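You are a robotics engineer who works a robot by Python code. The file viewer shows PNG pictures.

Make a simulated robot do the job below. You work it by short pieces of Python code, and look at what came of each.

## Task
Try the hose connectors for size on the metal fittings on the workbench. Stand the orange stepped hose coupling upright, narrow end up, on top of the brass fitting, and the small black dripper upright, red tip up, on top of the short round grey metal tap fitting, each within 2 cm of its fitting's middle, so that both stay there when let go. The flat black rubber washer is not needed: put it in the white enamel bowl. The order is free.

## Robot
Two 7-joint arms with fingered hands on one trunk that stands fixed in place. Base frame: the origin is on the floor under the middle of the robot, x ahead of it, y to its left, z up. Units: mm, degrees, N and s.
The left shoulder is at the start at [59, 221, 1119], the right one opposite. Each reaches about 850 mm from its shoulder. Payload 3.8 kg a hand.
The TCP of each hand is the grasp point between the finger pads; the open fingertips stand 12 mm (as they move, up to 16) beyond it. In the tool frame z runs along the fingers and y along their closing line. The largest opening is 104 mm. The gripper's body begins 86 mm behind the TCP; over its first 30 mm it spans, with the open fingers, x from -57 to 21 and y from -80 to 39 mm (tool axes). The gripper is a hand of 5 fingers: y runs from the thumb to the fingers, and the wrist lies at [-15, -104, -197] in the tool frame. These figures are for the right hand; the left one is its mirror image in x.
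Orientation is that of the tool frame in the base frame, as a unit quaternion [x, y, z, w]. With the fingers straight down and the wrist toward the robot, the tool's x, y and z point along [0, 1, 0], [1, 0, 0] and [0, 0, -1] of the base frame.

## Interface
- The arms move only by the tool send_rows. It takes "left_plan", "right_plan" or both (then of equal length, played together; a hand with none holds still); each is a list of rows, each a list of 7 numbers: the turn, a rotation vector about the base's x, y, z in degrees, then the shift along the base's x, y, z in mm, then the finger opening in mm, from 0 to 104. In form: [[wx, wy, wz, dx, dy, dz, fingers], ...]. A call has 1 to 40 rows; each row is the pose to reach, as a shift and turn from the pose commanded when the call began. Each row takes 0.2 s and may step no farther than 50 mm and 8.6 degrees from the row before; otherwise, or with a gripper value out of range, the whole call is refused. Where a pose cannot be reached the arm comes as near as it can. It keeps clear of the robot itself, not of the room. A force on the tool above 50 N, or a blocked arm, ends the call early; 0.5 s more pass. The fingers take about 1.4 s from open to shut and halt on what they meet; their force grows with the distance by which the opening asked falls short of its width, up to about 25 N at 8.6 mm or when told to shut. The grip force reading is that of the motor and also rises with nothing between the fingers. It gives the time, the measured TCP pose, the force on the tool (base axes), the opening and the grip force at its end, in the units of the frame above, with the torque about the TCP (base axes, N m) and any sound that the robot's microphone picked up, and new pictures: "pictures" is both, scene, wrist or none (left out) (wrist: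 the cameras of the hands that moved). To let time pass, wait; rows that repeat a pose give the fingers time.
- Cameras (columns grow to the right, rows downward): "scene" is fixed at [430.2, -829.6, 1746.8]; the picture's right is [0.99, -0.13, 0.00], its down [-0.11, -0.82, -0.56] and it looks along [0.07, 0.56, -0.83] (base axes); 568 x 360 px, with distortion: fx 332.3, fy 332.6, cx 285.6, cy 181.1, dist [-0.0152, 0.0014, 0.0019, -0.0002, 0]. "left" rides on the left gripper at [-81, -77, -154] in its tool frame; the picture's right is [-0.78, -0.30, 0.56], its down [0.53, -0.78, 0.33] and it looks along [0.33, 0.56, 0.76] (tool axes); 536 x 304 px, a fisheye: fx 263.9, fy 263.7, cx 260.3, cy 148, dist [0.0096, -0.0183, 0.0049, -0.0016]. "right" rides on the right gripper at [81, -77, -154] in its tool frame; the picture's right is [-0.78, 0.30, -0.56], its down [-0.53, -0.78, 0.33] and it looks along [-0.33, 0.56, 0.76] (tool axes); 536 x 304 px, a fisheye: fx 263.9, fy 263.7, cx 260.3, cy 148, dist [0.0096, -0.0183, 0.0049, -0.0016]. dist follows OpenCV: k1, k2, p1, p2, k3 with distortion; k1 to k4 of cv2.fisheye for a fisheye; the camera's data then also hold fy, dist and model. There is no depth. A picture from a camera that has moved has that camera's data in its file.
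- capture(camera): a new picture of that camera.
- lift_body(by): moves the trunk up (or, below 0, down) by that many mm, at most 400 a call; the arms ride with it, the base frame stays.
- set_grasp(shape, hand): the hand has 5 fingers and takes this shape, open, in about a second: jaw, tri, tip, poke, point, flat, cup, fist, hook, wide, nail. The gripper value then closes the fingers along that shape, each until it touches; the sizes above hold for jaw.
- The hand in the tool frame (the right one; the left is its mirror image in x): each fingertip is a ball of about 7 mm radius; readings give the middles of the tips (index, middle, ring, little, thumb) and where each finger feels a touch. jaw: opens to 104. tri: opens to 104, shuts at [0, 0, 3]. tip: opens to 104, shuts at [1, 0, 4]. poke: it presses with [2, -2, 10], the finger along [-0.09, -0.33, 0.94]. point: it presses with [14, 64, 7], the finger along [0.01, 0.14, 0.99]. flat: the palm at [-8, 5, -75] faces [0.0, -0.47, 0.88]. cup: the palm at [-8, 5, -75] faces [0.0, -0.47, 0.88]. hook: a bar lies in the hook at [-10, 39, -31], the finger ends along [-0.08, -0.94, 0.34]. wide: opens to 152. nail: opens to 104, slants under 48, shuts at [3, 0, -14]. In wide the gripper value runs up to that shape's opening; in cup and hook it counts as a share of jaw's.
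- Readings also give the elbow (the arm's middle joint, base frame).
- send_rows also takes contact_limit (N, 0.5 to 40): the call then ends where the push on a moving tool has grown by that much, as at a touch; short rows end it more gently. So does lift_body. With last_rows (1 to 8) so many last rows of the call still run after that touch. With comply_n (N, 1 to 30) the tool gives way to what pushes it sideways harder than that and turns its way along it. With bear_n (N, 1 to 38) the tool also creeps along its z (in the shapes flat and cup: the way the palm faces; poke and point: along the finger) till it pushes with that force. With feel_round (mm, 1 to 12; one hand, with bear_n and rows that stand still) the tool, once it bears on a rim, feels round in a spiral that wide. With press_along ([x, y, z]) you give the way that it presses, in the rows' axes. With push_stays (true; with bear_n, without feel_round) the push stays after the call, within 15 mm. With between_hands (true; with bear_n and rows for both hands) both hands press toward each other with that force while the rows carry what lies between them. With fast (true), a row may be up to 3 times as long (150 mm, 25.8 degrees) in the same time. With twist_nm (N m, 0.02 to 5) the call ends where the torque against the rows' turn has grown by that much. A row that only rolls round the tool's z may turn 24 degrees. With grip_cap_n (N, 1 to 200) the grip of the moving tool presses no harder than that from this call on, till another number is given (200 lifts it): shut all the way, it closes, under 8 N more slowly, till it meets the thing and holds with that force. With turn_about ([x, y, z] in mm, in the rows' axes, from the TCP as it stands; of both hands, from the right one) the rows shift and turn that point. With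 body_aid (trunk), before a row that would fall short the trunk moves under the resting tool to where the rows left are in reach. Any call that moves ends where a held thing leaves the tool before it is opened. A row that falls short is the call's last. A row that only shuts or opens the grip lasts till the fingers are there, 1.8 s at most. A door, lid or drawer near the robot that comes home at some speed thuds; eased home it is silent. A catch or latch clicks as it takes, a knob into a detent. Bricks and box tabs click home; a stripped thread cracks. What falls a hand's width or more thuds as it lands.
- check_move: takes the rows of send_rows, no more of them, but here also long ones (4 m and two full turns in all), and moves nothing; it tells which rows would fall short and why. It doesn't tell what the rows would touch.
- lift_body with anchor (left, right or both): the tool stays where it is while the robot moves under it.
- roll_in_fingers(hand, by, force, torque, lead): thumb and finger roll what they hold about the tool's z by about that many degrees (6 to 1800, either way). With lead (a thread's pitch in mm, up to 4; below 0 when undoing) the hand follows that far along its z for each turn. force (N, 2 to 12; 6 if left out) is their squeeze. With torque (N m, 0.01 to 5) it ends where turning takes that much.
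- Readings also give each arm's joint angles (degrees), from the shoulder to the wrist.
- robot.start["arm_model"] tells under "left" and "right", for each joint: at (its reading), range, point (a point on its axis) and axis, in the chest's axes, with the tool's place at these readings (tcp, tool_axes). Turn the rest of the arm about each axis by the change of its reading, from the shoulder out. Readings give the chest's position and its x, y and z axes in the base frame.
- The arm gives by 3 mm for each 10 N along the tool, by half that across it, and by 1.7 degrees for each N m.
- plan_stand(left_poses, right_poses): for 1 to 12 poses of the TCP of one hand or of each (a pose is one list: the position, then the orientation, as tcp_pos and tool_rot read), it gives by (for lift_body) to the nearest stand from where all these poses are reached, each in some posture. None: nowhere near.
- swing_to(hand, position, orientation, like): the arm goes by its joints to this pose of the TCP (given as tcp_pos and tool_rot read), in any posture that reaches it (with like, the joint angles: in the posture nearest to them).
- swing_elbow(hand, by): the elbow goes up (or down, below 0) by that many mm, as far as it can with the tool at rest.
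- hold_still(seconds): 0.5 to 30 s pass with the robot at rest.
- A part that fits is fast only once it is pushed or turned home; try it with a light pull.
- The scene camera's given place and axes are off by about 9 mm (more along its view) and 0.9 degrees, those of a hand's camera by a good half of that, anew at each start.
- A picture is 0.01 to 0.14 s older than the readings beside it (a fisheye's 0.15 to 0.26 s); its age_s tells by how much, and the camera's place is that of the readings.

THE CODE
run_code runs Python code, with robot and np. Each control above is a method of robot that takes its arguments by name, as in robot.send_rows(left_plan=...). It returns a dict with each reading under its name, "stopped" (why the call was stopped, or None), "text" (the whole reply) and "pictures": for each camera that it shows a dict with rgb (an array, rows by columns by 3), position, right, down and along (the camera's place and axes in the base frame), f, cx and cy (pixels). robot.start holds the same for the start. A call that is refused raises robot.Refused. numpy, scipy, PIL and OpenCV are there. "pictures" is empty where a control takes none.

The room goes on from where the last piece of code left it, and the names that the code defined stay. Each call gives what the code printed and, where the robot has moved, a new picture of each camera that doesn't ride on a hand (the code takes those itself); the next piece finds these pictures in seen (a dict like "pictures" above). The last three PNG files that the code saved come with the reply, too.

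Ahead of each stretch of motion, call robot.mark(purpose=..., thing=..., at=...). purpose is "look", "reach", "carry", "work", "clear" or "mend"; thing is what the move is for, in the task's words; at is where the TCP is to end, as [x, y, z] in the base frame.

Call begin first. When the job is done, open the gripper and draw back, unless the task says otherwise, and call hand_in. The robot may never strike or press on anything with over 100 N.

Request:
begin()

```text
The code runs in /workdir/runs/start0.
t: 0.0
left_tcp_pos: [527.3, -36.1, 1163.2]
left_tool_rot: [0.707, 0.707, 0.0, 0.0]
left_force: [0.0, 0.4, 0.0]
left_moment: [0.06, -0.03, -0.04]
left_gripper_width: 103.7
left_grasp_force: 0.0
left_shape: jaw
left_fingertips: [[-5.7, 58.1, 3.1], [11.2, 59.5, 3.9], [28.0, 59.6, 0.6], [43.3, 56.5, -19.0], [-0.4, -58.5, 2.2]]
left_joint angles: [106.2, 7.5, -55.5, 84.5, 53.8, -112.4, 60.0]
left_elbow: [349.9, 233.6, 1168.3]
right_tcp_pos: [374.3, -463.5, 1199.6]
right_tool_rot: [0.707, 0.707, 0.0, 0.0]
right_force: [-0.4, -0.5, 0.4]
right_moment: [-0.03, -0.01, -0.01]
right_gripper_width: 103.5
right_grasp_force: 0.0
right_shape: jaw
right_fingertips: [[6.6, 57.8, 2.6], [-10.6, 59.0, 4.8], [-28.5, 59.1, 1.1], [-43.3, 57.7, -18.9], [0.5, -58.4, 1.7]]
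right_joint angles: [28.8, 87.3, 35.5, 102.9, 91.3, -107.5, 11.8]
right_elbow: [79.2, -517.0, 1130.3]
trunk travel left (down, up): [-200.0, 256.0]
chest position: [20.0, -0.9, 1126.4]
chest axes: [[0.9851, -0.0002, -0.1722], [0.0002, 1.0, 0.0001], [0.1722, -0.0002, 0.9851]]
at 0 s; pictures: scene
```

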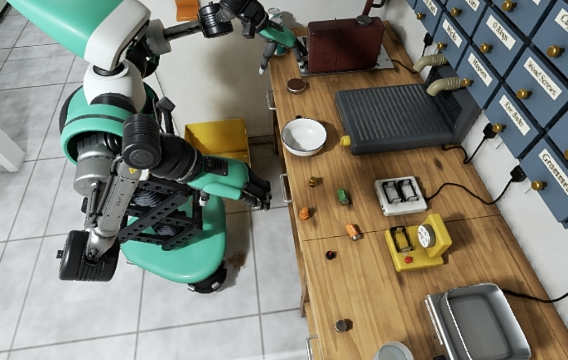

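```python
from PIL import Image
import cv2, os
print(robot.start.keys())
for k,v in robot.start.items():
    if k not in('pictures','text'): print(k, v)
p=robot.start['pictures']['scene']
print({k:v for k,v in p.items() if k!='rgb'})
def save(p,name,s=2,box=None):
    im=p['rgb'] if isinstance(p,dict) else p
    im=Image.fromarray(np.asarray(im).astype('uint8'))
    if box: im=im.crop(box)
    im=im.resize((im.width*s,im.height*s),Image.BICUBIC)
    im.save(name)
save(p,'s.png',6,(260,100,460,360))
L=robot.capture(camera='left'); R=robot.capture(camera='right')
print(L.keys())
L=L['pictures']['left'];R=R['pictures']['right']
print({k:v for k,v in L.items() if k!='rgb'})
save(L,'l.png');save(R,'r.png')
```

```text
dict_keys(['stopped', 'text', 't', 'left_tcp_pos', 'left_tool_rot', 'left_force', 'left_moment', 'left_gripper_width', 'left_grasp_force', 'left_shape', 'left_fingertips', 'left_joint angles', 'left_elbow', 'right_tcp_pos', 'right_tool_rot', 'right_force', 'right_moment', 'right_gripper_width', 'right_grasp_force', 'right_shape', 'right_fingertips', 'right_joint angles', 'right_elbow', 'trunk travel left (down, up)', 'chest position', 'chest axes', 'pictures', 'arm_model'])
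stopped None
t 0.0
left_tcp_pos [527.3, -36.1, 1163.2]
left_tool_rot [0.707, 0.707, 0.0, 0.0]
left_force [0.0, 0.4, 0.0]
left_moment [0.06, -0.03, -0.04]
left_gripper_width 103.7
left_grasp_force 0.0
left_shape jaw
left_fingertips [[-5.7, 58.1, 3.1], [11.2, 59.5, 3.9], [28.0, 59.6, 0.6], [43.3, 56.5, -19.0], [-0.4, -58.5, 2.2]]
left_joint angles [106.2, 7.5, -55.5, 84.5, 53.8, -112.4, 60.0]
left_elbow [349.9, 233.6, 1168.3]
right_tcp_pos [374.3, -463.5, 1199.6]
right_tool_rot [0.707, 0.707, 0.0, 0.0]
right_force [-0.4, -0.5, 0.4]
right_moment [-0.03, -0.01, -0.01]
right_gripper_width 103.5
right_grasp_force 0.0
right_shape jaw
right_fingertips [[6.6, 57.8, 2.6], [-10.6, 59.0, 4.8], [-28.5, 59.1, 1.1], [-43.3, 57.7, -18.9], [0.5, -58.4, 1.7]]
right_joint angles [28.8, 87.3, 35.5, 102.9, 91.3, -107.5, 11.8]
right_elbow [79.2, -517.0, 1130.3]
trunk travel left (down, up) [-200.0, 256.0]
chest position [20.0, -0.9, 1126.4]
chest axes [[0.9851, -0.0002, -0.1722], [0.0002, 1.0, 0.0001], [0.1722, -0.0002, 0.9851]]
arm_model {'left': {'at': [106.18, 7.54, -55.47, 84.47, 53.84, -112.42, 59.97], 'range': [[-66.0, 170.0], [-23.0, 147.0], [-147.0, 147.0], [2.0, 144.0], [-164.0, 164.0], [-115.0, 115.0], [-172.0, 172.0]], 'point': [[39.7, 152.2, 0.2], [39.7, 221.2, 0.2], [123.1, 232.7, 24.4], [316.1, 235.4, 97.9], [348.2, 157.6, 167.3], [356.6, -20.8, 300.8], [396.8, -20.8, 263.2]], 'axis': [[0.0, -1.0, 0.0001], [-0.279, 0.0001, 0.9603], [-0.952, -0.1313, -0.2765], [0.3013, -0.5621, -0.7703], [-0.0377, 0.8002, -0.5986], [-0.5915, -0.5007, -0.632], [-0.7302, 0.0002, 0.6833]], 'slides': [False, False, False, False, False, False, False], 'tcp': [493.4, -35.9, 124.4], 'tool_axes': [[0.0, 1.0, -0.0003], [0.9851, 0.0, 0.1719], [0.1719, -0.0003, -0.9851]]}, 'right': {'at': [28.77, 87.25, 35.53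, 102.88, 91.32, -107.53, 11.84], 'range': [[-66.0, 170.0], [-23.0, 147.0], [-147.0, 147.0], [2.0, 144.0], [-164.0, 164.0], [-115.0, 115.0], [-172.0, 172.0]], 'point': [[39.7, -151.9, 0.2], [39.7, -221.0, 0.2], [41.7, -308.5, -3.4], [59.2, -513.5, 14.7], [106.6, -521.9, 112.5], [199.8, -478.3, 310.4], [239.9, -478.3, 272.8]], 'axis': [[0.0, -1.0, 0.0001], [-0.8764, 0.0, -0.4815], [0.023, -0.9989, -0.0419], [-0.9007, -0.0389, 0.4327], [0.4178, 0.1956, 0.8873], [0.1398, -0.9788, 0.1499], [0.7302, -0.0003, -0.6832]], 'slides': [False, False, False, False, False, False, False], 'tcp': [336.6, -463.4, 134.1], 'tool_axes': [[0.0003, 1.0, -0.0001], [0.9851, -0.0003, 0.172], [0.172, -0.0001, -0.9851]]}}
{'position': array([ 430.2, -829.6, 1746.8]), 'right': array([ 0.9913, -0.1316,  0.    ]), 'down': array([-0.1087, -0.8185, -0.5641]), 'along': array([ 0.0742,  0.5592, -0.8257]), 'f': 332.3, 'cx': 285.6, 'cy': 181.1, 'fy': 332.6, 'dist': array([-0.0152,  0.0014,  0.0019, -0.0002,  0.    ]), 'model': 'radial', 'age_s': 0.083}
dict_keys(['stopped', 'text', 'taken', 'pictures'])
{'position': array([ 451.3, -116.8, 1318.7]), 'right': array([-0.2966, -0.7754, -0.5575]), 'down': array([-0.776 ,  0.5359, -0.3325]), 'along': array([ 0.5566,  0.334 , -0.7607]), 'f': 263.9, 'cx': 260.3, 'cy': 148.0, 'fy': 263.7, 'dist': array([ 0.0096, -0.0183,  0.0049, -0.0016]), 'model': 'fisheye', 'age_s': 0.209}
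at 0 s; pictures: s.png, l.png, r.png
```

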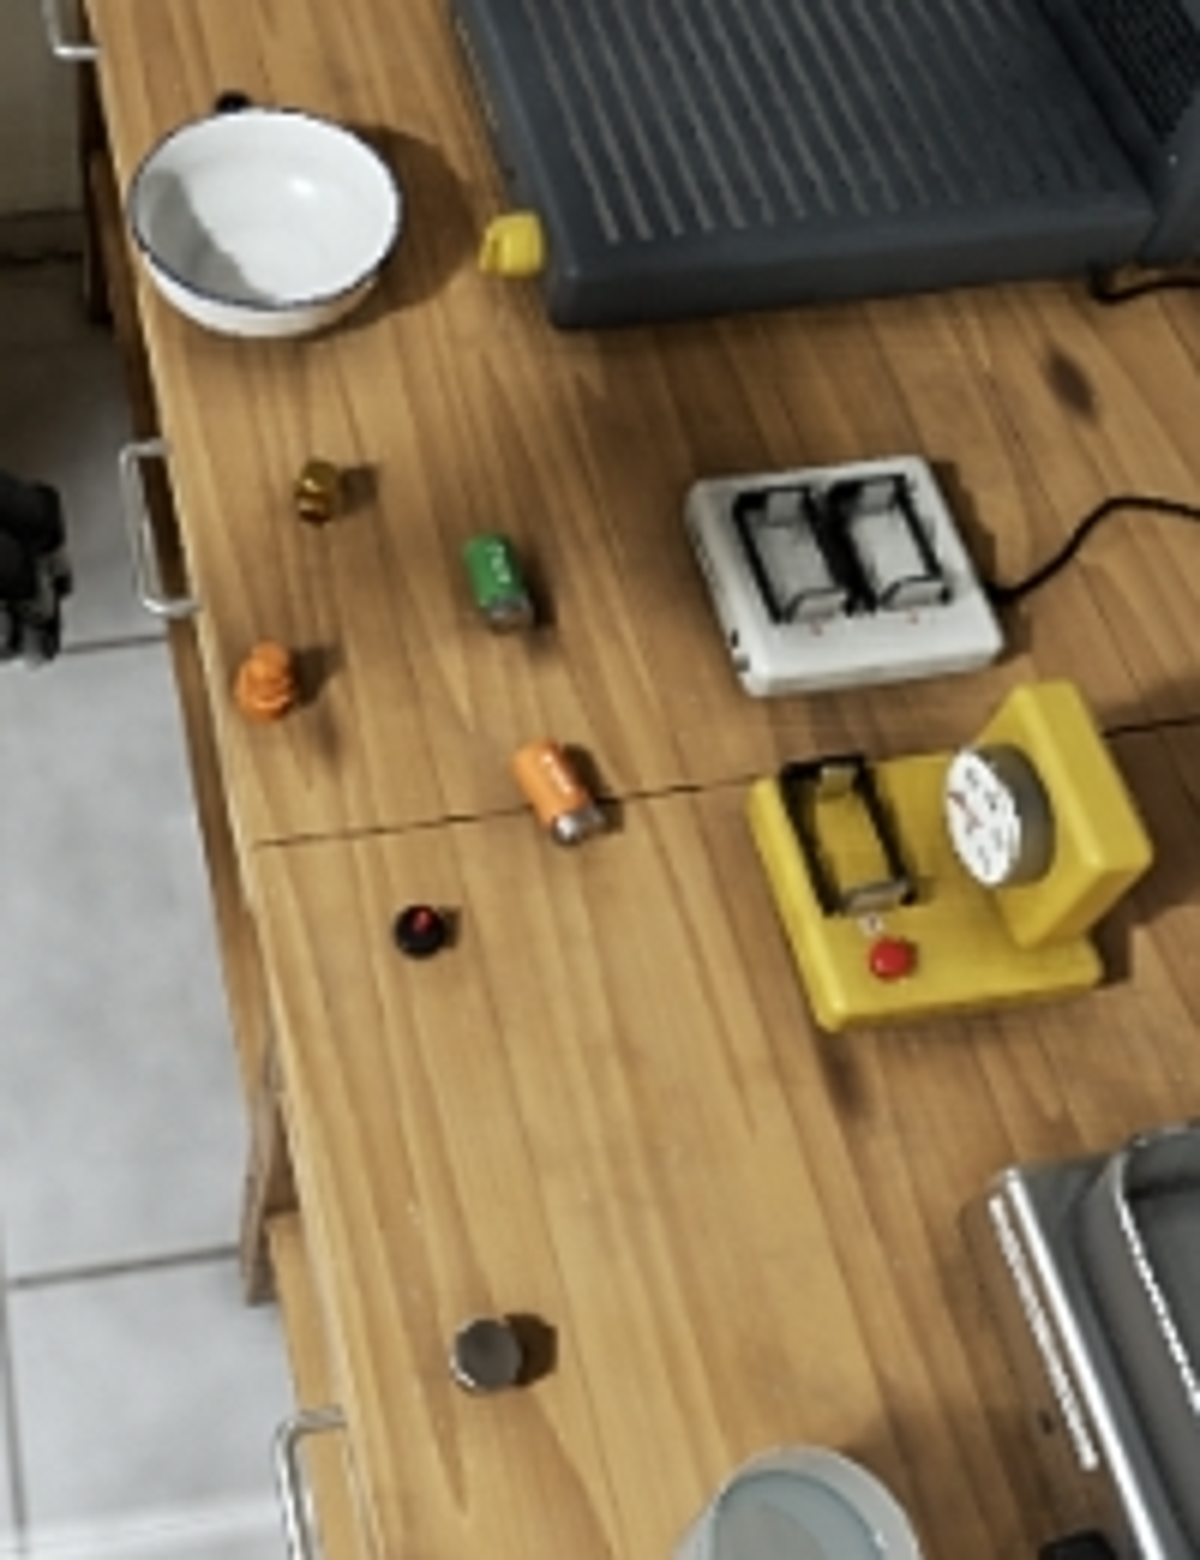

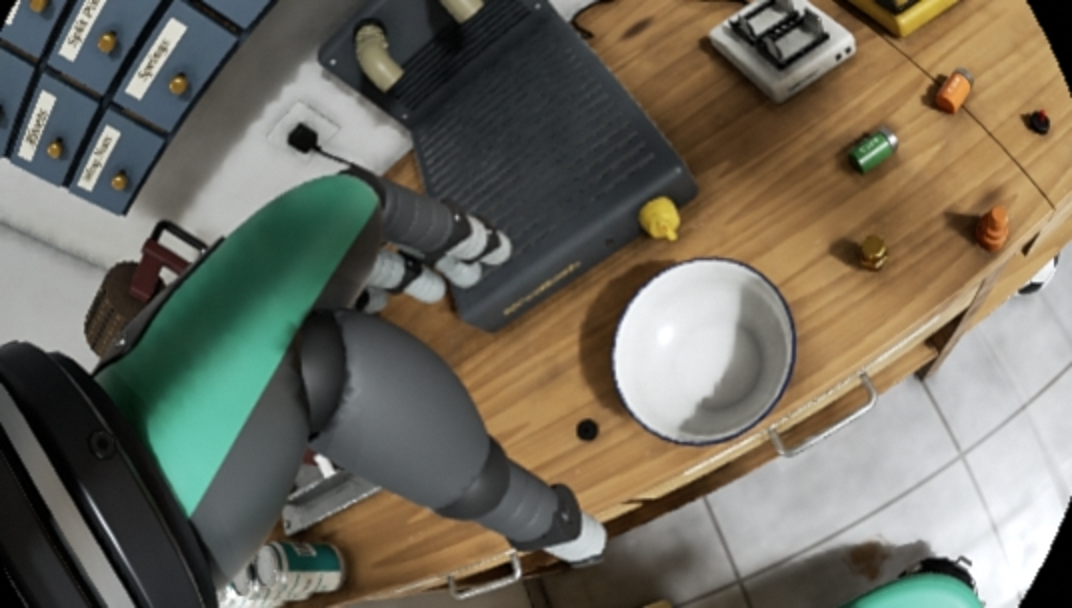

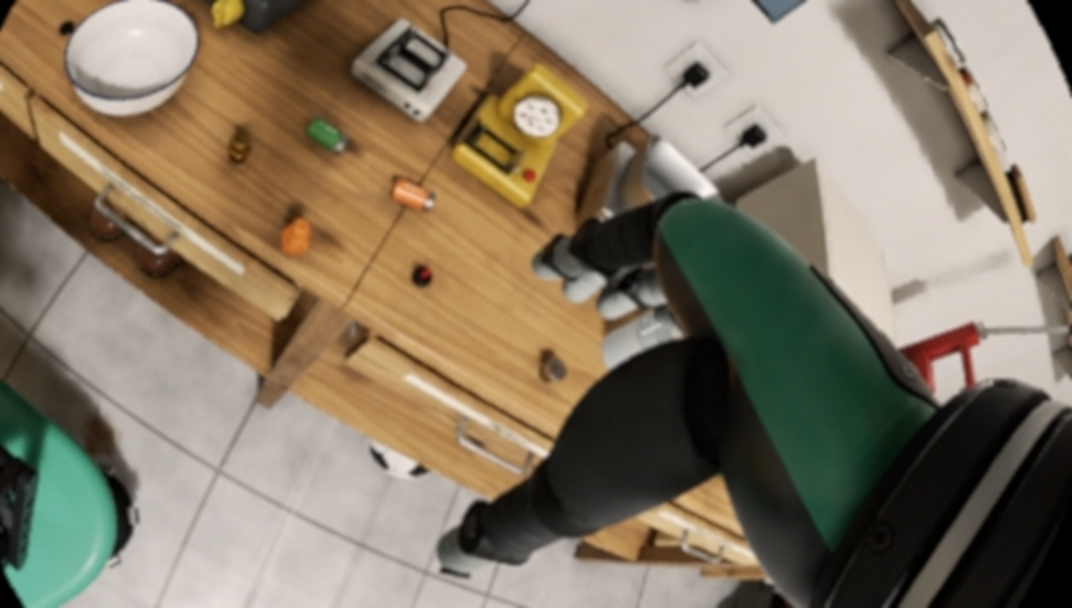

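```python
from scipy.spatial.transform import Rotation as Ro
from scipy.optimize import least_squares
S=robot.start['pictures']['scene']
def ray(p,u,v):
    K=np.array([[p['f'],0,p['cx']],[0,p['fy'],p['cy']],[0,0,1.]])
    pt=np.array([[[u,v]]],float)
    if p['model']=='fisheye': x,y=cv2.fisheye.undistortPoints(pt,K,np.array(p['dist'],float))[0,0]
    else: x,y=cv2.undistortPoints(pt,K,np.array(p['dist'],float))[0,0]
    d=x*np.array(p['right'])+y*np.array(p['down'])+np.array(p['along'])
    return np.array(p['position'],float),d/np.linalg.norm(d)
def proj(p,X):
    X=np.atleast_2d(np.array(X,float))-np.array(p['position'])
    Rm=np.array([p['right'],p['down'],p['along']]); c=X@Rm.T
    K=np.array([[p['f'],0,p['cx']],[0,p['fy'],p['cy']],[0,0,1.]])
    if p['model']=='fisheye':
        r=np.hypot(c[:,0],c[:,1]); th=np.arctan2(r,c[:,2]); k=p['dist']
        td=th*(1+k[0]*th**2+k[1]*th**4+k[2]*th**6+k[3]*th**8)
        o=np.c_[p['f']*td*c[:,0]/np.maximum(r,1e-9)+p['cx'],p['fy']*td*c[:,1]/np.maximum(r,1e-9)+p['cy']]
    else: o=cv2.projectPoints(c,np.zeros(3),np.zeros(3),K,np.array(p['dist'],float))[0][:,0]
    return o[0] if len(o)==1 else o
def onz(p,u,v,z):
    o,d=ray(p,u,v); return o+d*(z-o[2])/d[2]
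def tri(obs):
    A=np.zeros((3,3));b=np.zeros(3);rs=[ray(*o) for o in obs]
    for o,d in rs:
        M=np.eye(3)-np.outer(d,d);A+=M;b+=M@o
    X=np.linalg.solve(A,b)
    return X,[round(float(np.linalg.norm(np.cross(X-o,d))),1) for o,d in rs]
np.set_printoptions(precision=1,suppress=True)
def tiles(items,name,h=20,s=10,cols=4):
    ims=[]
    from PIL import ImageDraw
    for p,(u,v) in items:
        u=int(round(u));v=int(round(v))
        im=Image.fromarray(np.asarray(p['rgb']).astype('uint8')).crop((u-h,v-h,u+h,v+h)).resize((2*h*s,2*h*s),Image.BICUBIC)
        d=ImageDraw.Draw(im)
        for k in range(u-h,u+h):
            if k%5==0:
                x=(k-(u-h)+.5)*s; d.line([(x,0),(x,8)],fill='cyan'); 
                if k%10==0: d.text((x-8,10),str(k),fill='cyan')
        for k in range(v-h,v+h):
            if k%5==0:
                y=(k-(v-h)+.5)*s; d.line([(0,y),(8,y)],fill='cyan'); 
                if k%10==0: d.text((10,y-5),str(k),fill='cyan')
        ims.append(im)
    W=2*h*s; rows=(len(ims)+cols-1)//cols
    out=Image.new('RGB',(W*min(cols,len(ims)),W*rows))
    for i,im in enumerate(ims): out.paste(im,((i%cols)*W,(i//cols)*W))
    out.save(name)
tiles([(S,(313,182)),(S,(304,214)),(S,(330,255)),(S,(341,326)),
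       (L,(436,126)),(L,(496,114)),(L,(519,61)),(L,(293,215)),
       (R,(119,72)),(R,(147,118)),(R,(211,137)),(R,(276,183))],'t.png',h=15,s=12)
obs={'brass':[(S,312.5,181.5),(L,436,126),(R,119,72)],
'orange':[(S,304,213.5),(L,496,114),(R,147.5,118)],
'drip':[(S,329.7,255),(L,519,61),(R,211,137)],
'grey':[(S,341,325.5),(R,276,183)],
'washer':[(S,298.3,116.8),(L,293,214.5),(R,33.5,14)],
'green':[(S,342.5,196.5),(L,436.5,75),(R,163,67)],
'obat':[(S,352.5,231.5),(L,477,45),(R,206,97)],
}
for k,o in obs.items(): print(k,*tri(o))
```

```text
brass [ 599.7 -240.1  873.2] [10.4, 4.5, 9.7]
orange [ 552.7 -350.2  868. ] [8.1, 4.5, 9.5]
drip [ 603.8 -487.3  860.2] [7.3, 4.1, 9.0]
grey [ 595.1 -675.9  857. ] [5.5, 5.5]
washer [604.9  68.  855.2] [11.0, 7.3, 4.0]
green [ 681.2 -307.5  870.7] [8.8, 4.8, 8.9]
obat [ 682.3 -429.4  869.8] [7.1, 4.5, 8.0]
at 0 s; pictures: t.png
```

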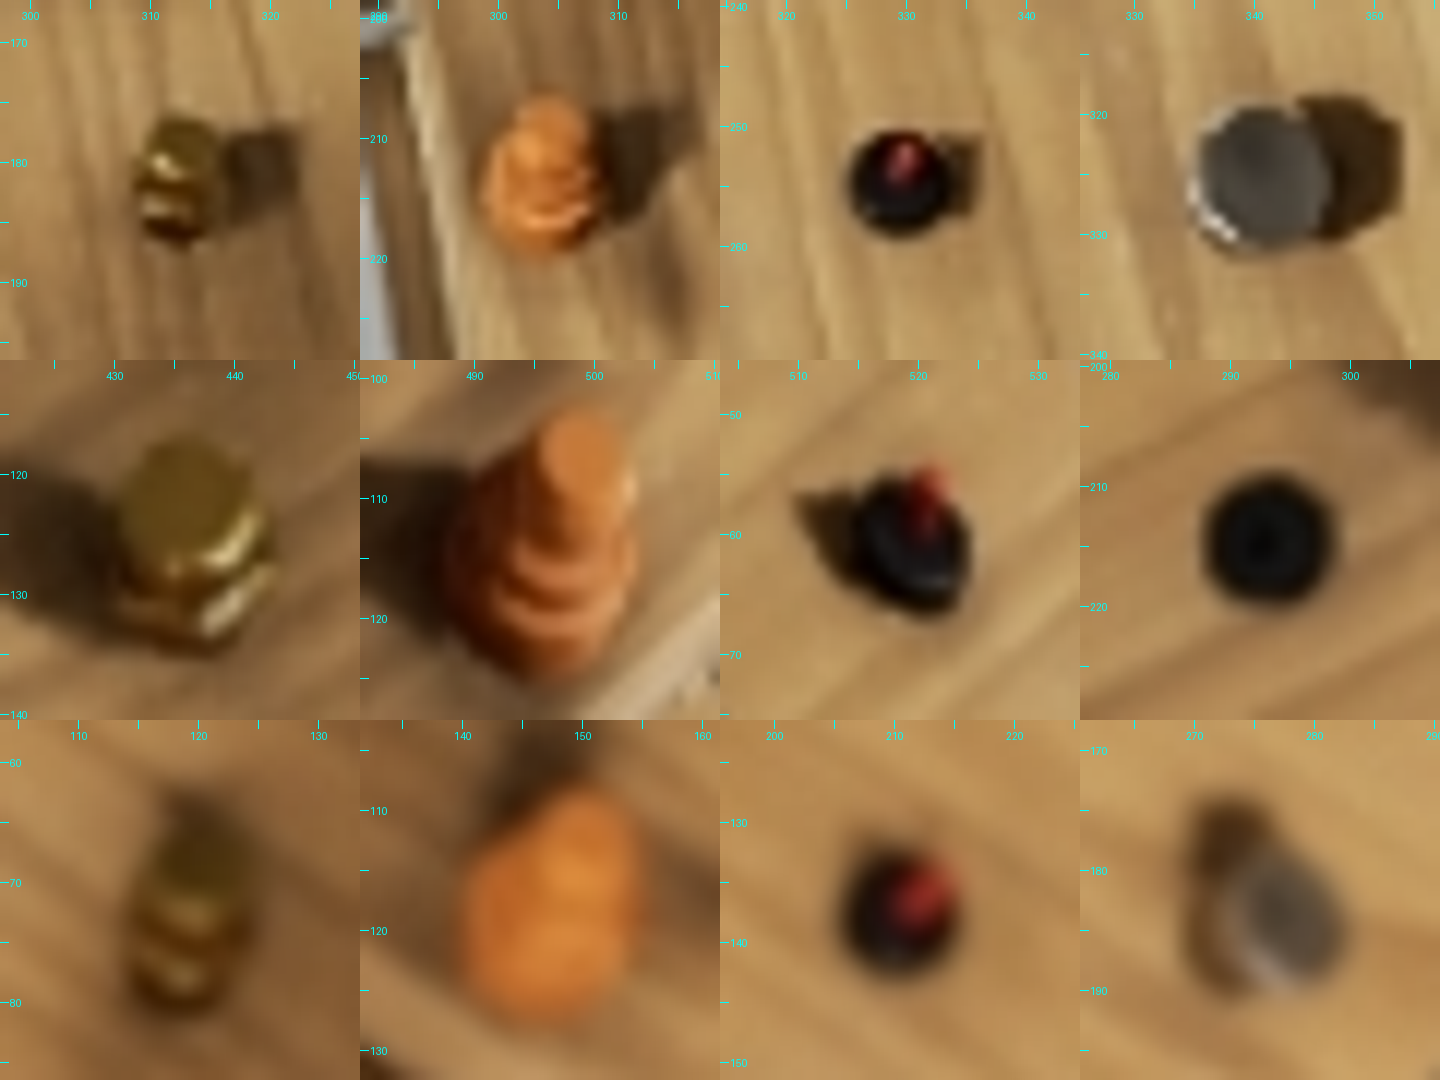

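```python
def rect(p,z,x0=480,x1=900,y0=-780,y1=250,res=1.0):
    xs=np.arange(x1,x0,-res); ys=np.arange(y1,y0,-res)
    XX,YY=np.meshgrid(xs,ys,indexing='ij')
    uv=proj(p,np.c_[XX.ravel(),YY.ravel(),np.full(XX.size,z)]).reshape(XX.shape+(2,)).astype('float32')
    return cv2.remap(np.asarray(p['rgb']).astype('uint8'),uv[...,0],uv[...,1],cv2.INTER_CUBIC)
Image.fromarray(np.vstack([rect(p,850) for p in (S,L,R)])).save('rect.png')
save(L,'l.png',6,(160,90,330,300)); save(R,'r.png',6,(200,80,380,300))
```

```text
at 0 s; pictures: rect.png, l.png, r.png
```

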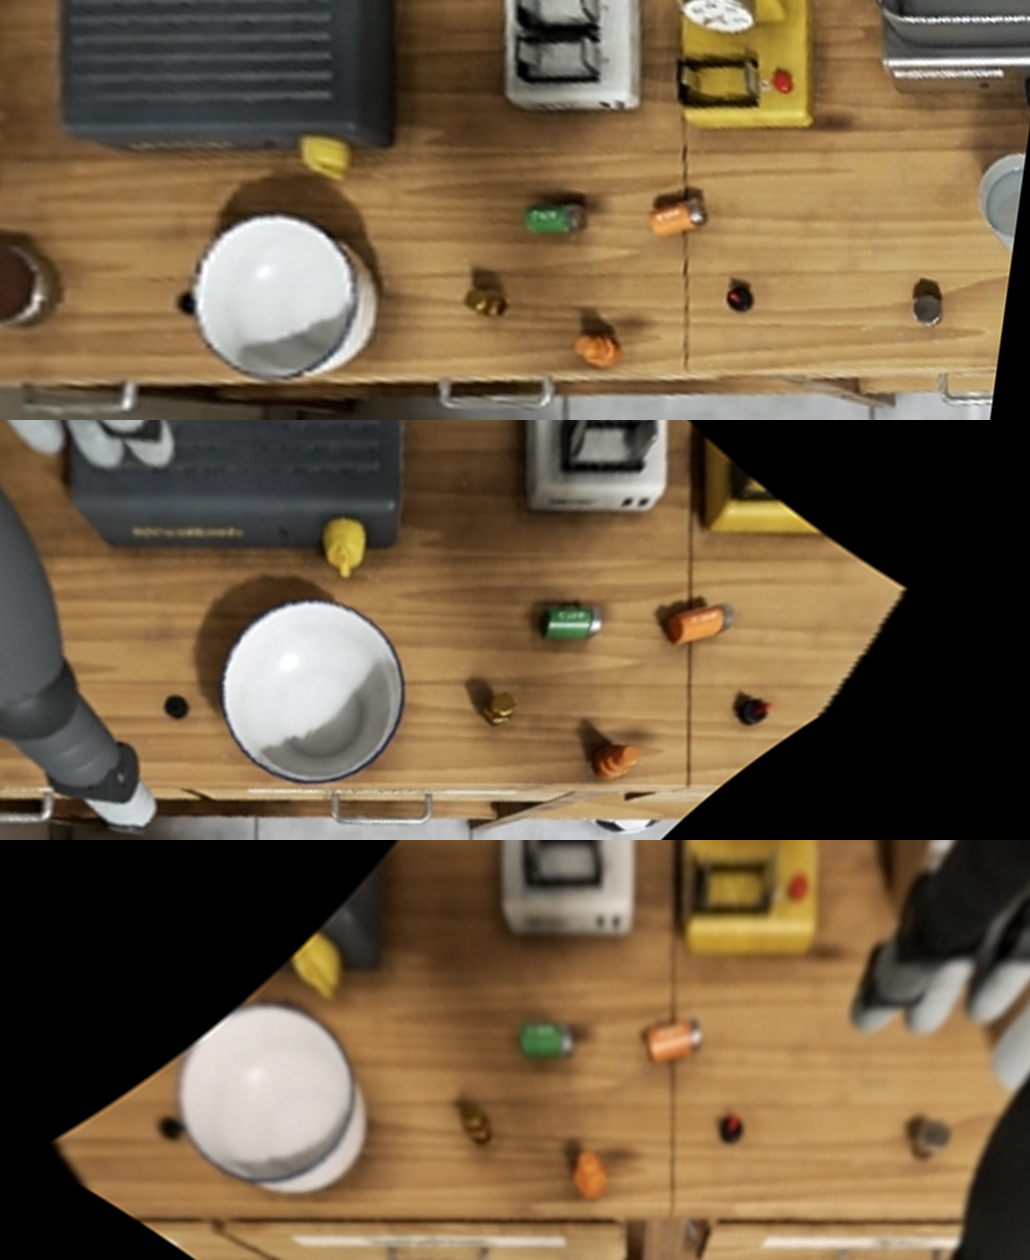

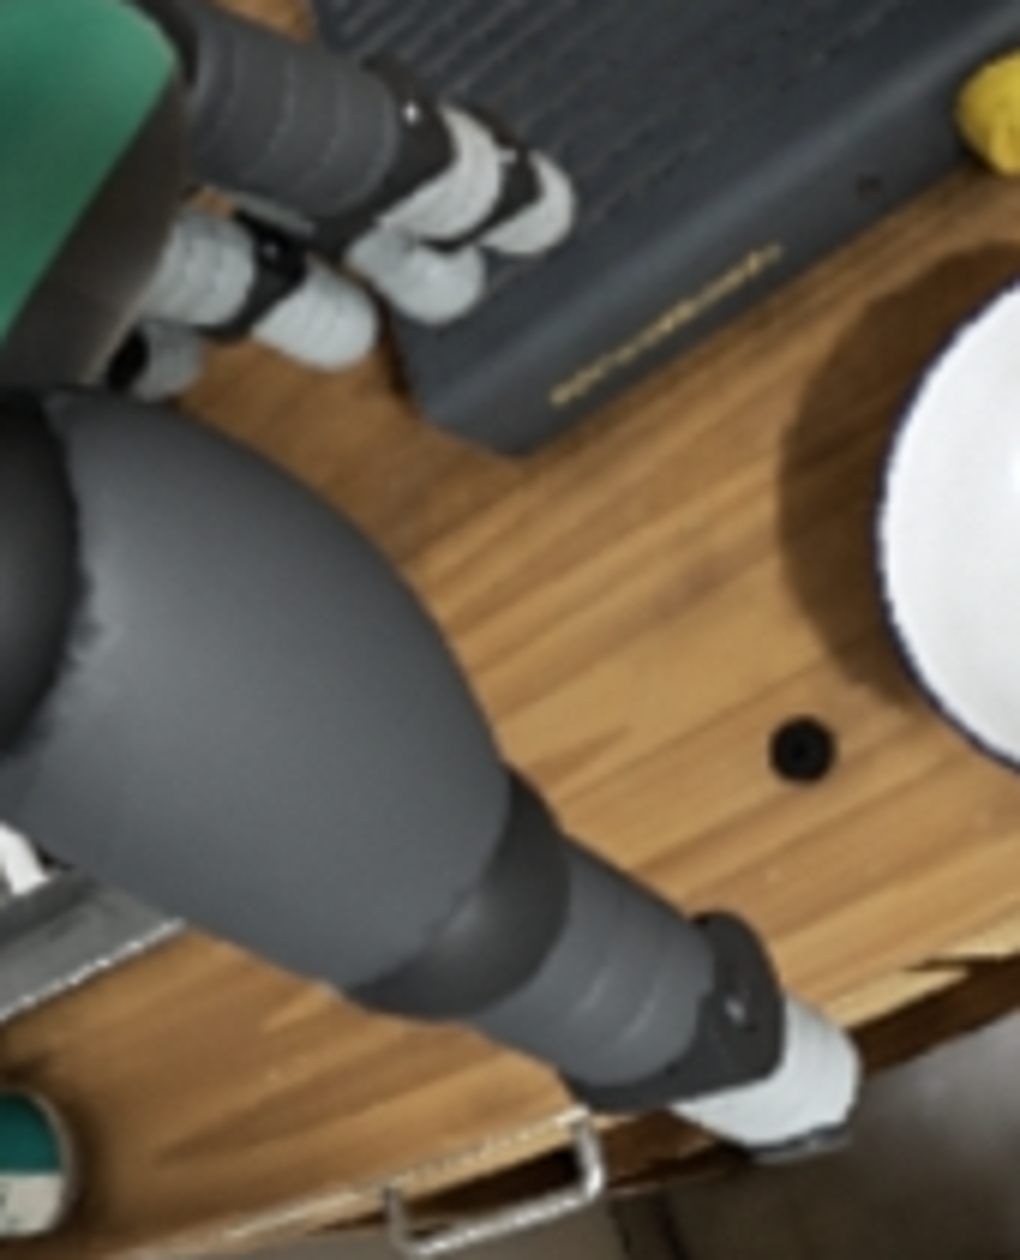

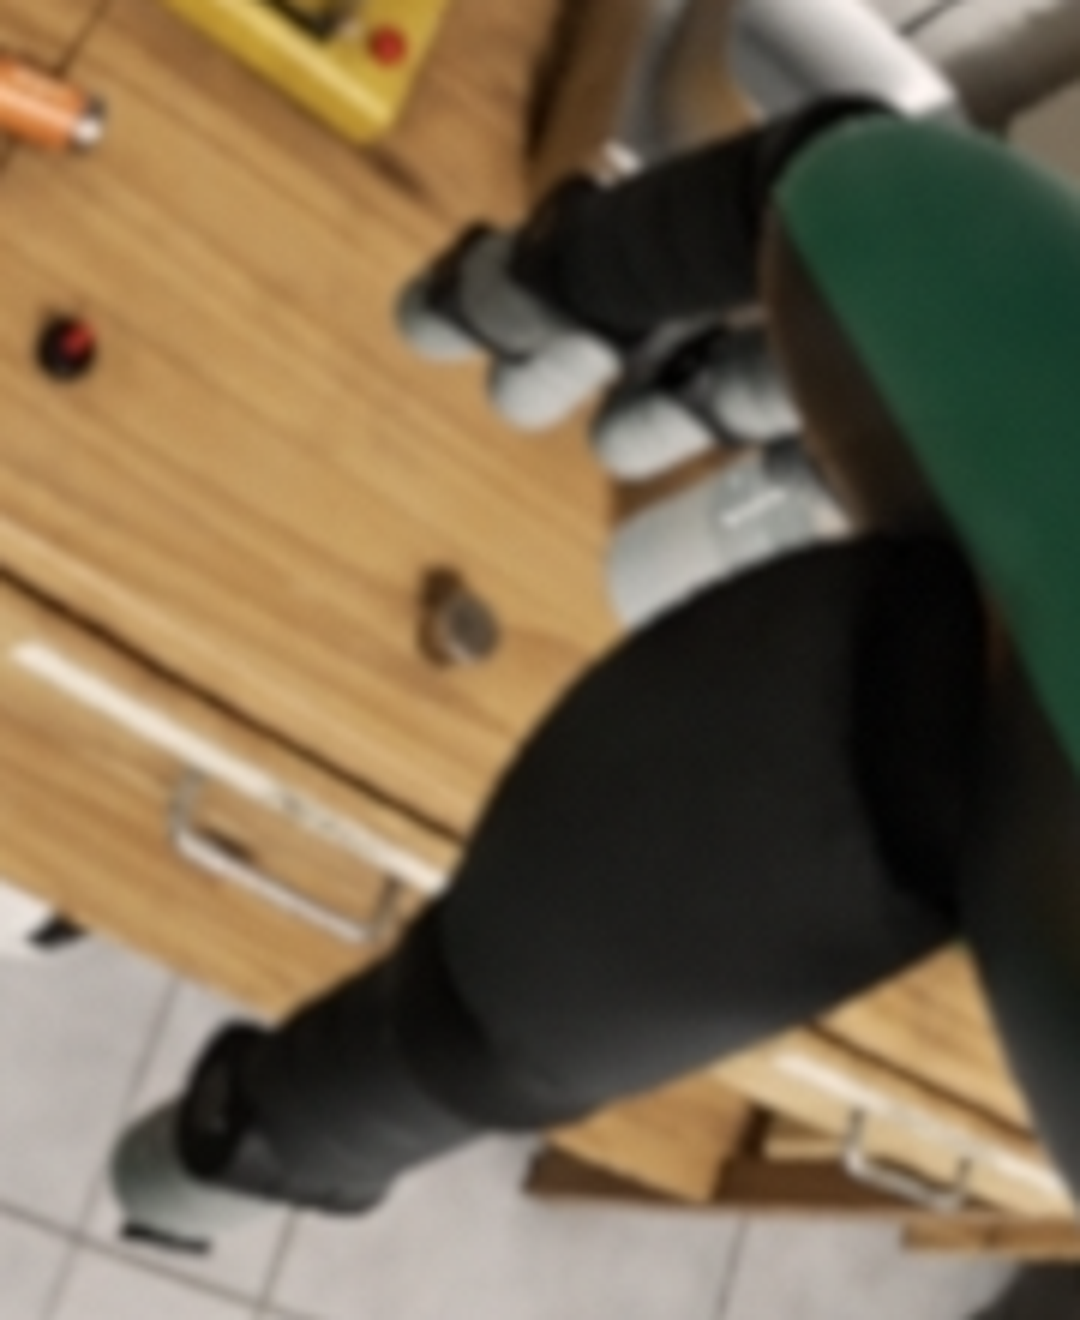

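```python
from PIL import ImageDraw
def pose(st,h): return np.array(st[h+'_tcp_pos'],float),Ro.from_quat(st[h+'_tool_rot']).as_matrix()
def overlay(p,pts,name,s=5,box=None,rad=None,lines=None):
    im=Image.fromarray(np.asarray(p['rgb']).astype('uint8'))
    box=box or (0,0,im.width,im.height)
    im=im.crop(box); im=im.resize((im.width*s,im.height*s),Image.BICUBIC); d=ImageDraw.Draw(im)
    def T(uv): return ((uv[0]-box[0]+.5)*s,(uv[1]-box[1]+.5)*s)
    for X in pts:
        x,y=T(proj(p,X)); r=3 if rad is None else rad*p['f']/np.linalg.norm(X-p['position'])*s
        d.ellipse([x-r,y-r,x+r,y+r],outline='red')
    for ln in lines or []:
        d.line([T(q) for q in proj(p,ln)],fill='cyan')
    if name: im.save(name)
    return im
def tipsW(st,h):
    t,Rm=pose(st,h); return np.array(st[h+'_fingertips'])@Rm.T+t
st=robot.start
a=overlay(L,tipsW(st,'left'),None,4,(160,90,330,300),7); b=overlay(R,tipsW(st,'right'),None,4,(200,90,380,300),7)
o=Image.new('RGB',(a.width+b.width,a.height));o.paste(a,(0,0));o.paste(b,(a.width,0));o.save('t.png')
def Rz(a): return Ro.from_euler('z',a,degrees=True)
Q0=Ro.from_quat([.7071,.7071,0,0])
def P(x,y,z,yaw): return [x,y,z]+list((Rz(yaw)*Q0).as_quat())
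print(robot.plan_stand(left_poses=[P(605,68,850,0),P(600,-60,900,0)])['text'])
for yaw in (0,-20,-40):
    print(yaw,robot.plan_stand(right_poses=[P(553,-350,880,yaw),P(600,-240,920,yaw),P(604,-487,860,yaw),P(595,-676,880,yaw),P(595,-676,950,yaw)])['text'])
for z in (890,900,910,920):
    print(z,[onz(L,*q,z) for q in ((306.5,180),(397.5,172),(352,129),(350,222))],[onz(S,*q,z) for q in ((281.7,134),(326.5,134),(303,118),(304,151))])
```

```text
by: -100.0
0 by: None
-20 by: None
-40 by: -100.0
890 [array([645.6,   8. , 890. ]), array([ 570.1, -138.6,  890. ]), array([ 683.3, -111. ,  890. ]), array([538.5, -30.9, 890. ])] [array([519.8, -52. , 890. ]), array([673.5, -72.3, 890. ]), array([605.3,  14.5, 890. ]), array([ 583.9, -137.1,  890. ])]
900 [array([641.1,   5.1, 900. ]), array([ 567.4, -138.1,  900. ]), array([ 677.8, -111.1,  900. ]), array([536.4, -32.9, 900. ])] [array([518.7, -61.1, 900. ]), array([670.7, -81.2, 900. ]), array([603.3,   4.7, 900. ]), array([ 582.1, -145.2,  900. ])]
910 [array([636.6,   2.2, 910. ]), array([ 564.6, -137.6,  910. ]), array([ 672.4, -111.3,  910. ]), array([534.4, -34.9, 910. ])] [array([517.7, -70.2, 910. ]), array([667.8, -90. , 910. ]), array([601.2,  -5.2, 910. ]), array([ 580.3, -153.3,  910. ])]
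920 [array([632. ,  -0.7, 920. ]), array([ 561.8, -137.1,  920. ]), array([ 667. , -111.4,  920. ]), array([532.4, -36.9, 920. ])] [array([516.6, -79.2, 920. ]), array([665. , -98.8, 920. ]), array([599.2, -15.1, 920. ]), array([ 578.5, -161.4,  920. ])]
at 0 s; pictures: scene, t.png
```

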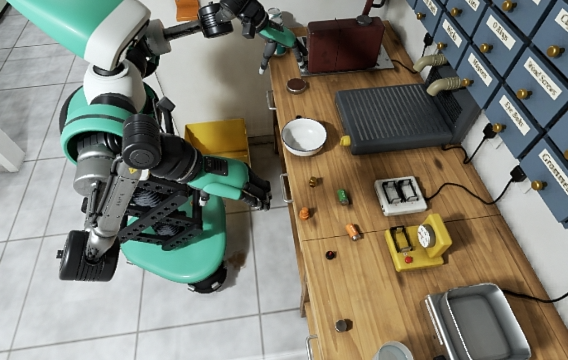

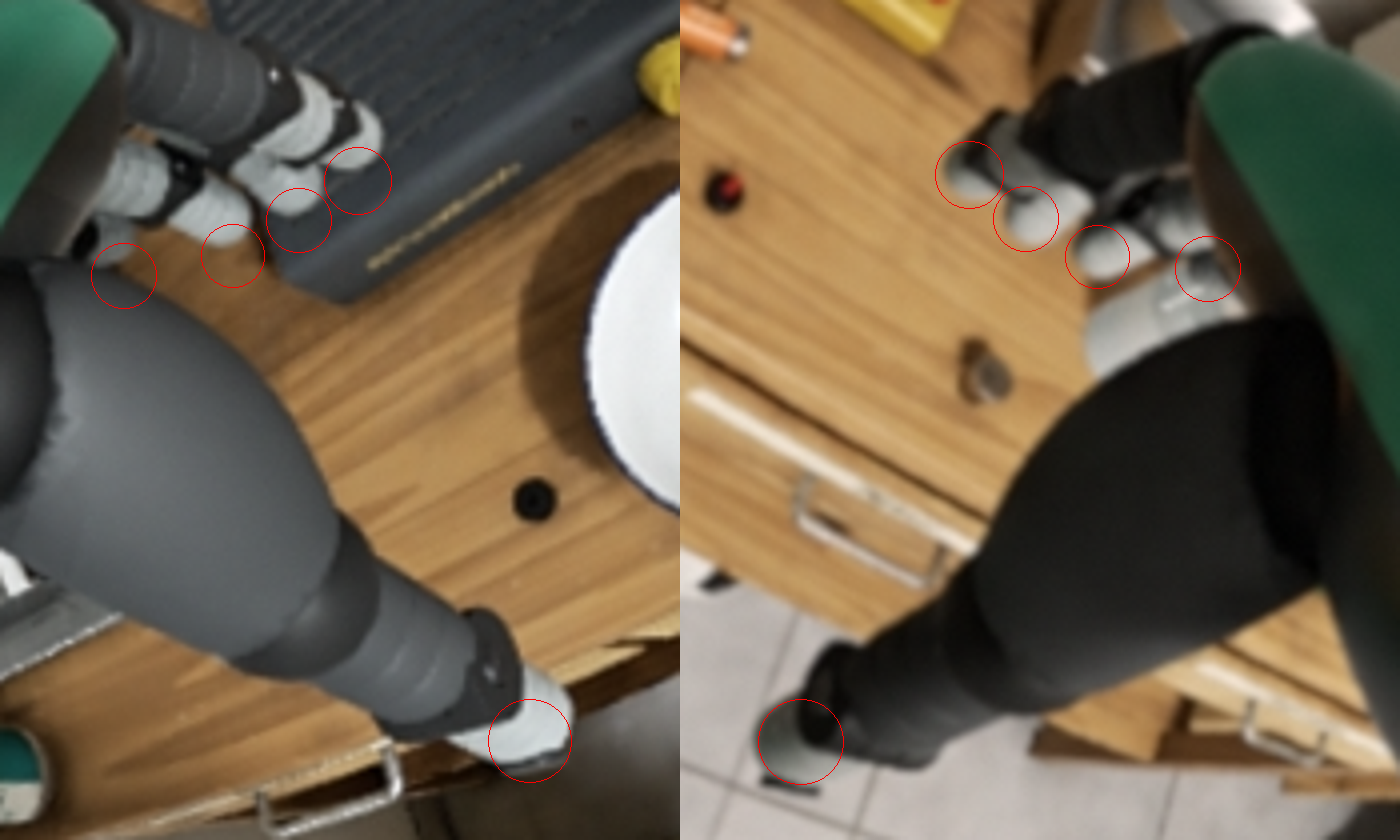

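```python
for lp in ([P(605,68,840,0)],[P(605,68,840,-15)],[P(605,68,840,-30)],[P(600,-60,900,-15)],[P(600,-60,900,-30)]):
    print(np.round(lp[0],2),robot.plan_stand(left_poses=lp)['text'])
for yaw in (-20,-30,-40,-50):
    print(yaw,[robot.plan_stand(right_poses=[q])['text'] for q in (P(553,-350,880,yaw),P(600,-240,920,yaw),P(604,-487,855,yaw),P(595,-676,880,yaw),P(595,-676,950,yaw),P(615,-696,900,yaw),P(630,-710,900,yaw))])
print(robot.plan_stand(left_poses=[P(605,68,840,-15),P(600,-60,900,-25),P(600,-60,960,-25)],right_poses=[P(553,-350,880,-10),P(600,-240,920,0),P(604,-487,855,-30),P(605,-686,880,-40),P(605,-686,950,-40)])['text'])
print(robot.check_move(left_plan=[[0,0,-15,70,104,-200,104],[0,0,-15,78,104,-320,104]])['text'])
```

```text
[605.   68.  840.    0.7   0.7   0.    0. ] by: 0.0
[605.   68.  840.    0.8   0.6   0.    0. ] by: 0.0
[605.   68.  840.    0.9   0.5   0.    0. ] by: 0.0
[600.  -60.  900.    0.8   0.6   0.    0. ] by: -100.0
[600.  -60.  900.    0.9   0.5   0.    0. ] by: -100.0
-20 ['by: 0.0', 'by: 0.0', 'by: -100.0', 'by: -100.0', 'by: None', 'by: None', 'by: None']
-30 ['by: 0.0', 'by: 0.0', 'by: -100.0', 'by: -100.0', 'by: None', 'by: None', 'by: None']
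-40 ['by: 0.0', 'by: 0.0', 'by: -100.0', 'by: -100.0', 'by: -100.0', 'by: None', 'by: None']
-50 ['by: 0.0', 'by: 0.0', 'by: -100.0', 'by: -100.0', 'by: -100.0', 'by: None', 'by: None']
by: None
every row is in reach
left fingertips at the last pose, as now bent (base frame): [[660.0, 47.0, 841.0], [665.0, 63.0, 840.0], [671.0, 80.0, 844.0], [672.0, 95.0, 863.0], [549.0, 83.0, 842.0]]
at 0 s; pictures: scene
```

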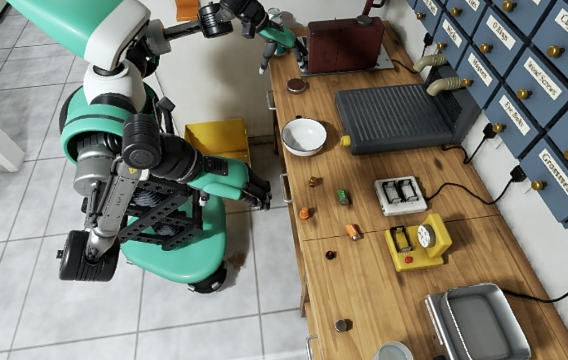

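```python
V=[]   # views: (hand, picture, tcp, R, fingertips)
def addv(h,p,st):
    t,Rm=pose(st,h); V.append(dict(h=h,p=p,t=t,R=Rm,tips=np.array(st[h+'_fingertips']))); return len(V)-1
addv('left',L,robot.start); addv('right',R,robot.start)
def show(st,hs=('left','right')):
    print('stopped:',st['stopped'],'t',st['t'])
    for h in hs:
        t,Rm=pose(st,h); e=(Ro.from_matrix(Rm)*Q0.inv()).as_rotvec(degrees=True)
        print(h,t,'rot',e,'F',st[h+'_force'],'w',st[h+'_gripper_width'],'g',st[h+'_grasp_force'],'J',st[h+'_joint angles'])
        print('   tips',st[h+'_fingertips'],'elbow',st[h+'_elbow'])
    for ln in st['text'].split('\n'):
        if any(w in ln.lower() for w in('touch','sound','short','heard')): print('  >>',ln)
def cap(h):
    p=robot.capture(camera=h)['pictures'][h]
    return addv(h,p,st)
robot.mark(purpose='reach',thing='flat black rubber washer',at=[605,68,855])
st=robot.lift_body(by=-100)
print(st['text'])
i=cap('left');j=cap('right');print(i,j)
save(V[i]['p'],'l.png');save(V[j]['p'],'r.png')
```

```text
t: 1.8
left_tcp_pos: [525.9, -36.6, 1064.4]
left_tool_rot: [0.707, 0.707, 0.001, 0.001]
left_force: [-0.3, -0.5, -0.6]
left_moment: [0.0, -0.03, 0.02]
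left_gripper_width: 103.7
left_grasp_force: 0.0
left_shape: jaw
left_fingertips: [[-5.7, 58.1, 3.1], [11.2, 59.5, 3.9], [28.0, 59.6, 0.6], [43.3, 56.5, -19.0], [-0.4, -58.5, 2.2]]
left_joint angles: [119.1, 9.9, -57.1, 90.9, 61.2, -115.3, 66.7]
left_elbow: [380.9, 248.5, 1075.5]
right_tcp_pos: [373.8, -463.6, 1102.1]
right_tool_rot: [0.708, 0.706, 0.002, 0.0]
right_force: [-0.2, 0.3, -0.5]
right_moment: [0.04, -0.03, 0.03]
right_gripper_width: 103.5
right_grasp_force: 0.0
right_shape: jaw
right_fingertips: [[6.6, 57.8, 2.6], [-10.6, 59.0, 4.8], [-28.5, 59.1, 1.1], [-43.3, 57.7, -18.9], [0.5, -58.4, 1.7]]
right_joint angles: [32.6, 85.2, 48.4, 105.0, 92.2, -115.5, 12.6]
right_elbow: [119.8, -516.1, 1008.3]
trunk travel left (down, up): [-100.0, 356.0]
chest position: [61.9, -0.5, 1017.6]
chest axes: [[0.948, 0.0, -0.3181], [0.0, 1.0, 0.0], [0.3181, 0.0, 0.948]]
2 3
at 2 s; pictures: scene, l.png, r.png
```

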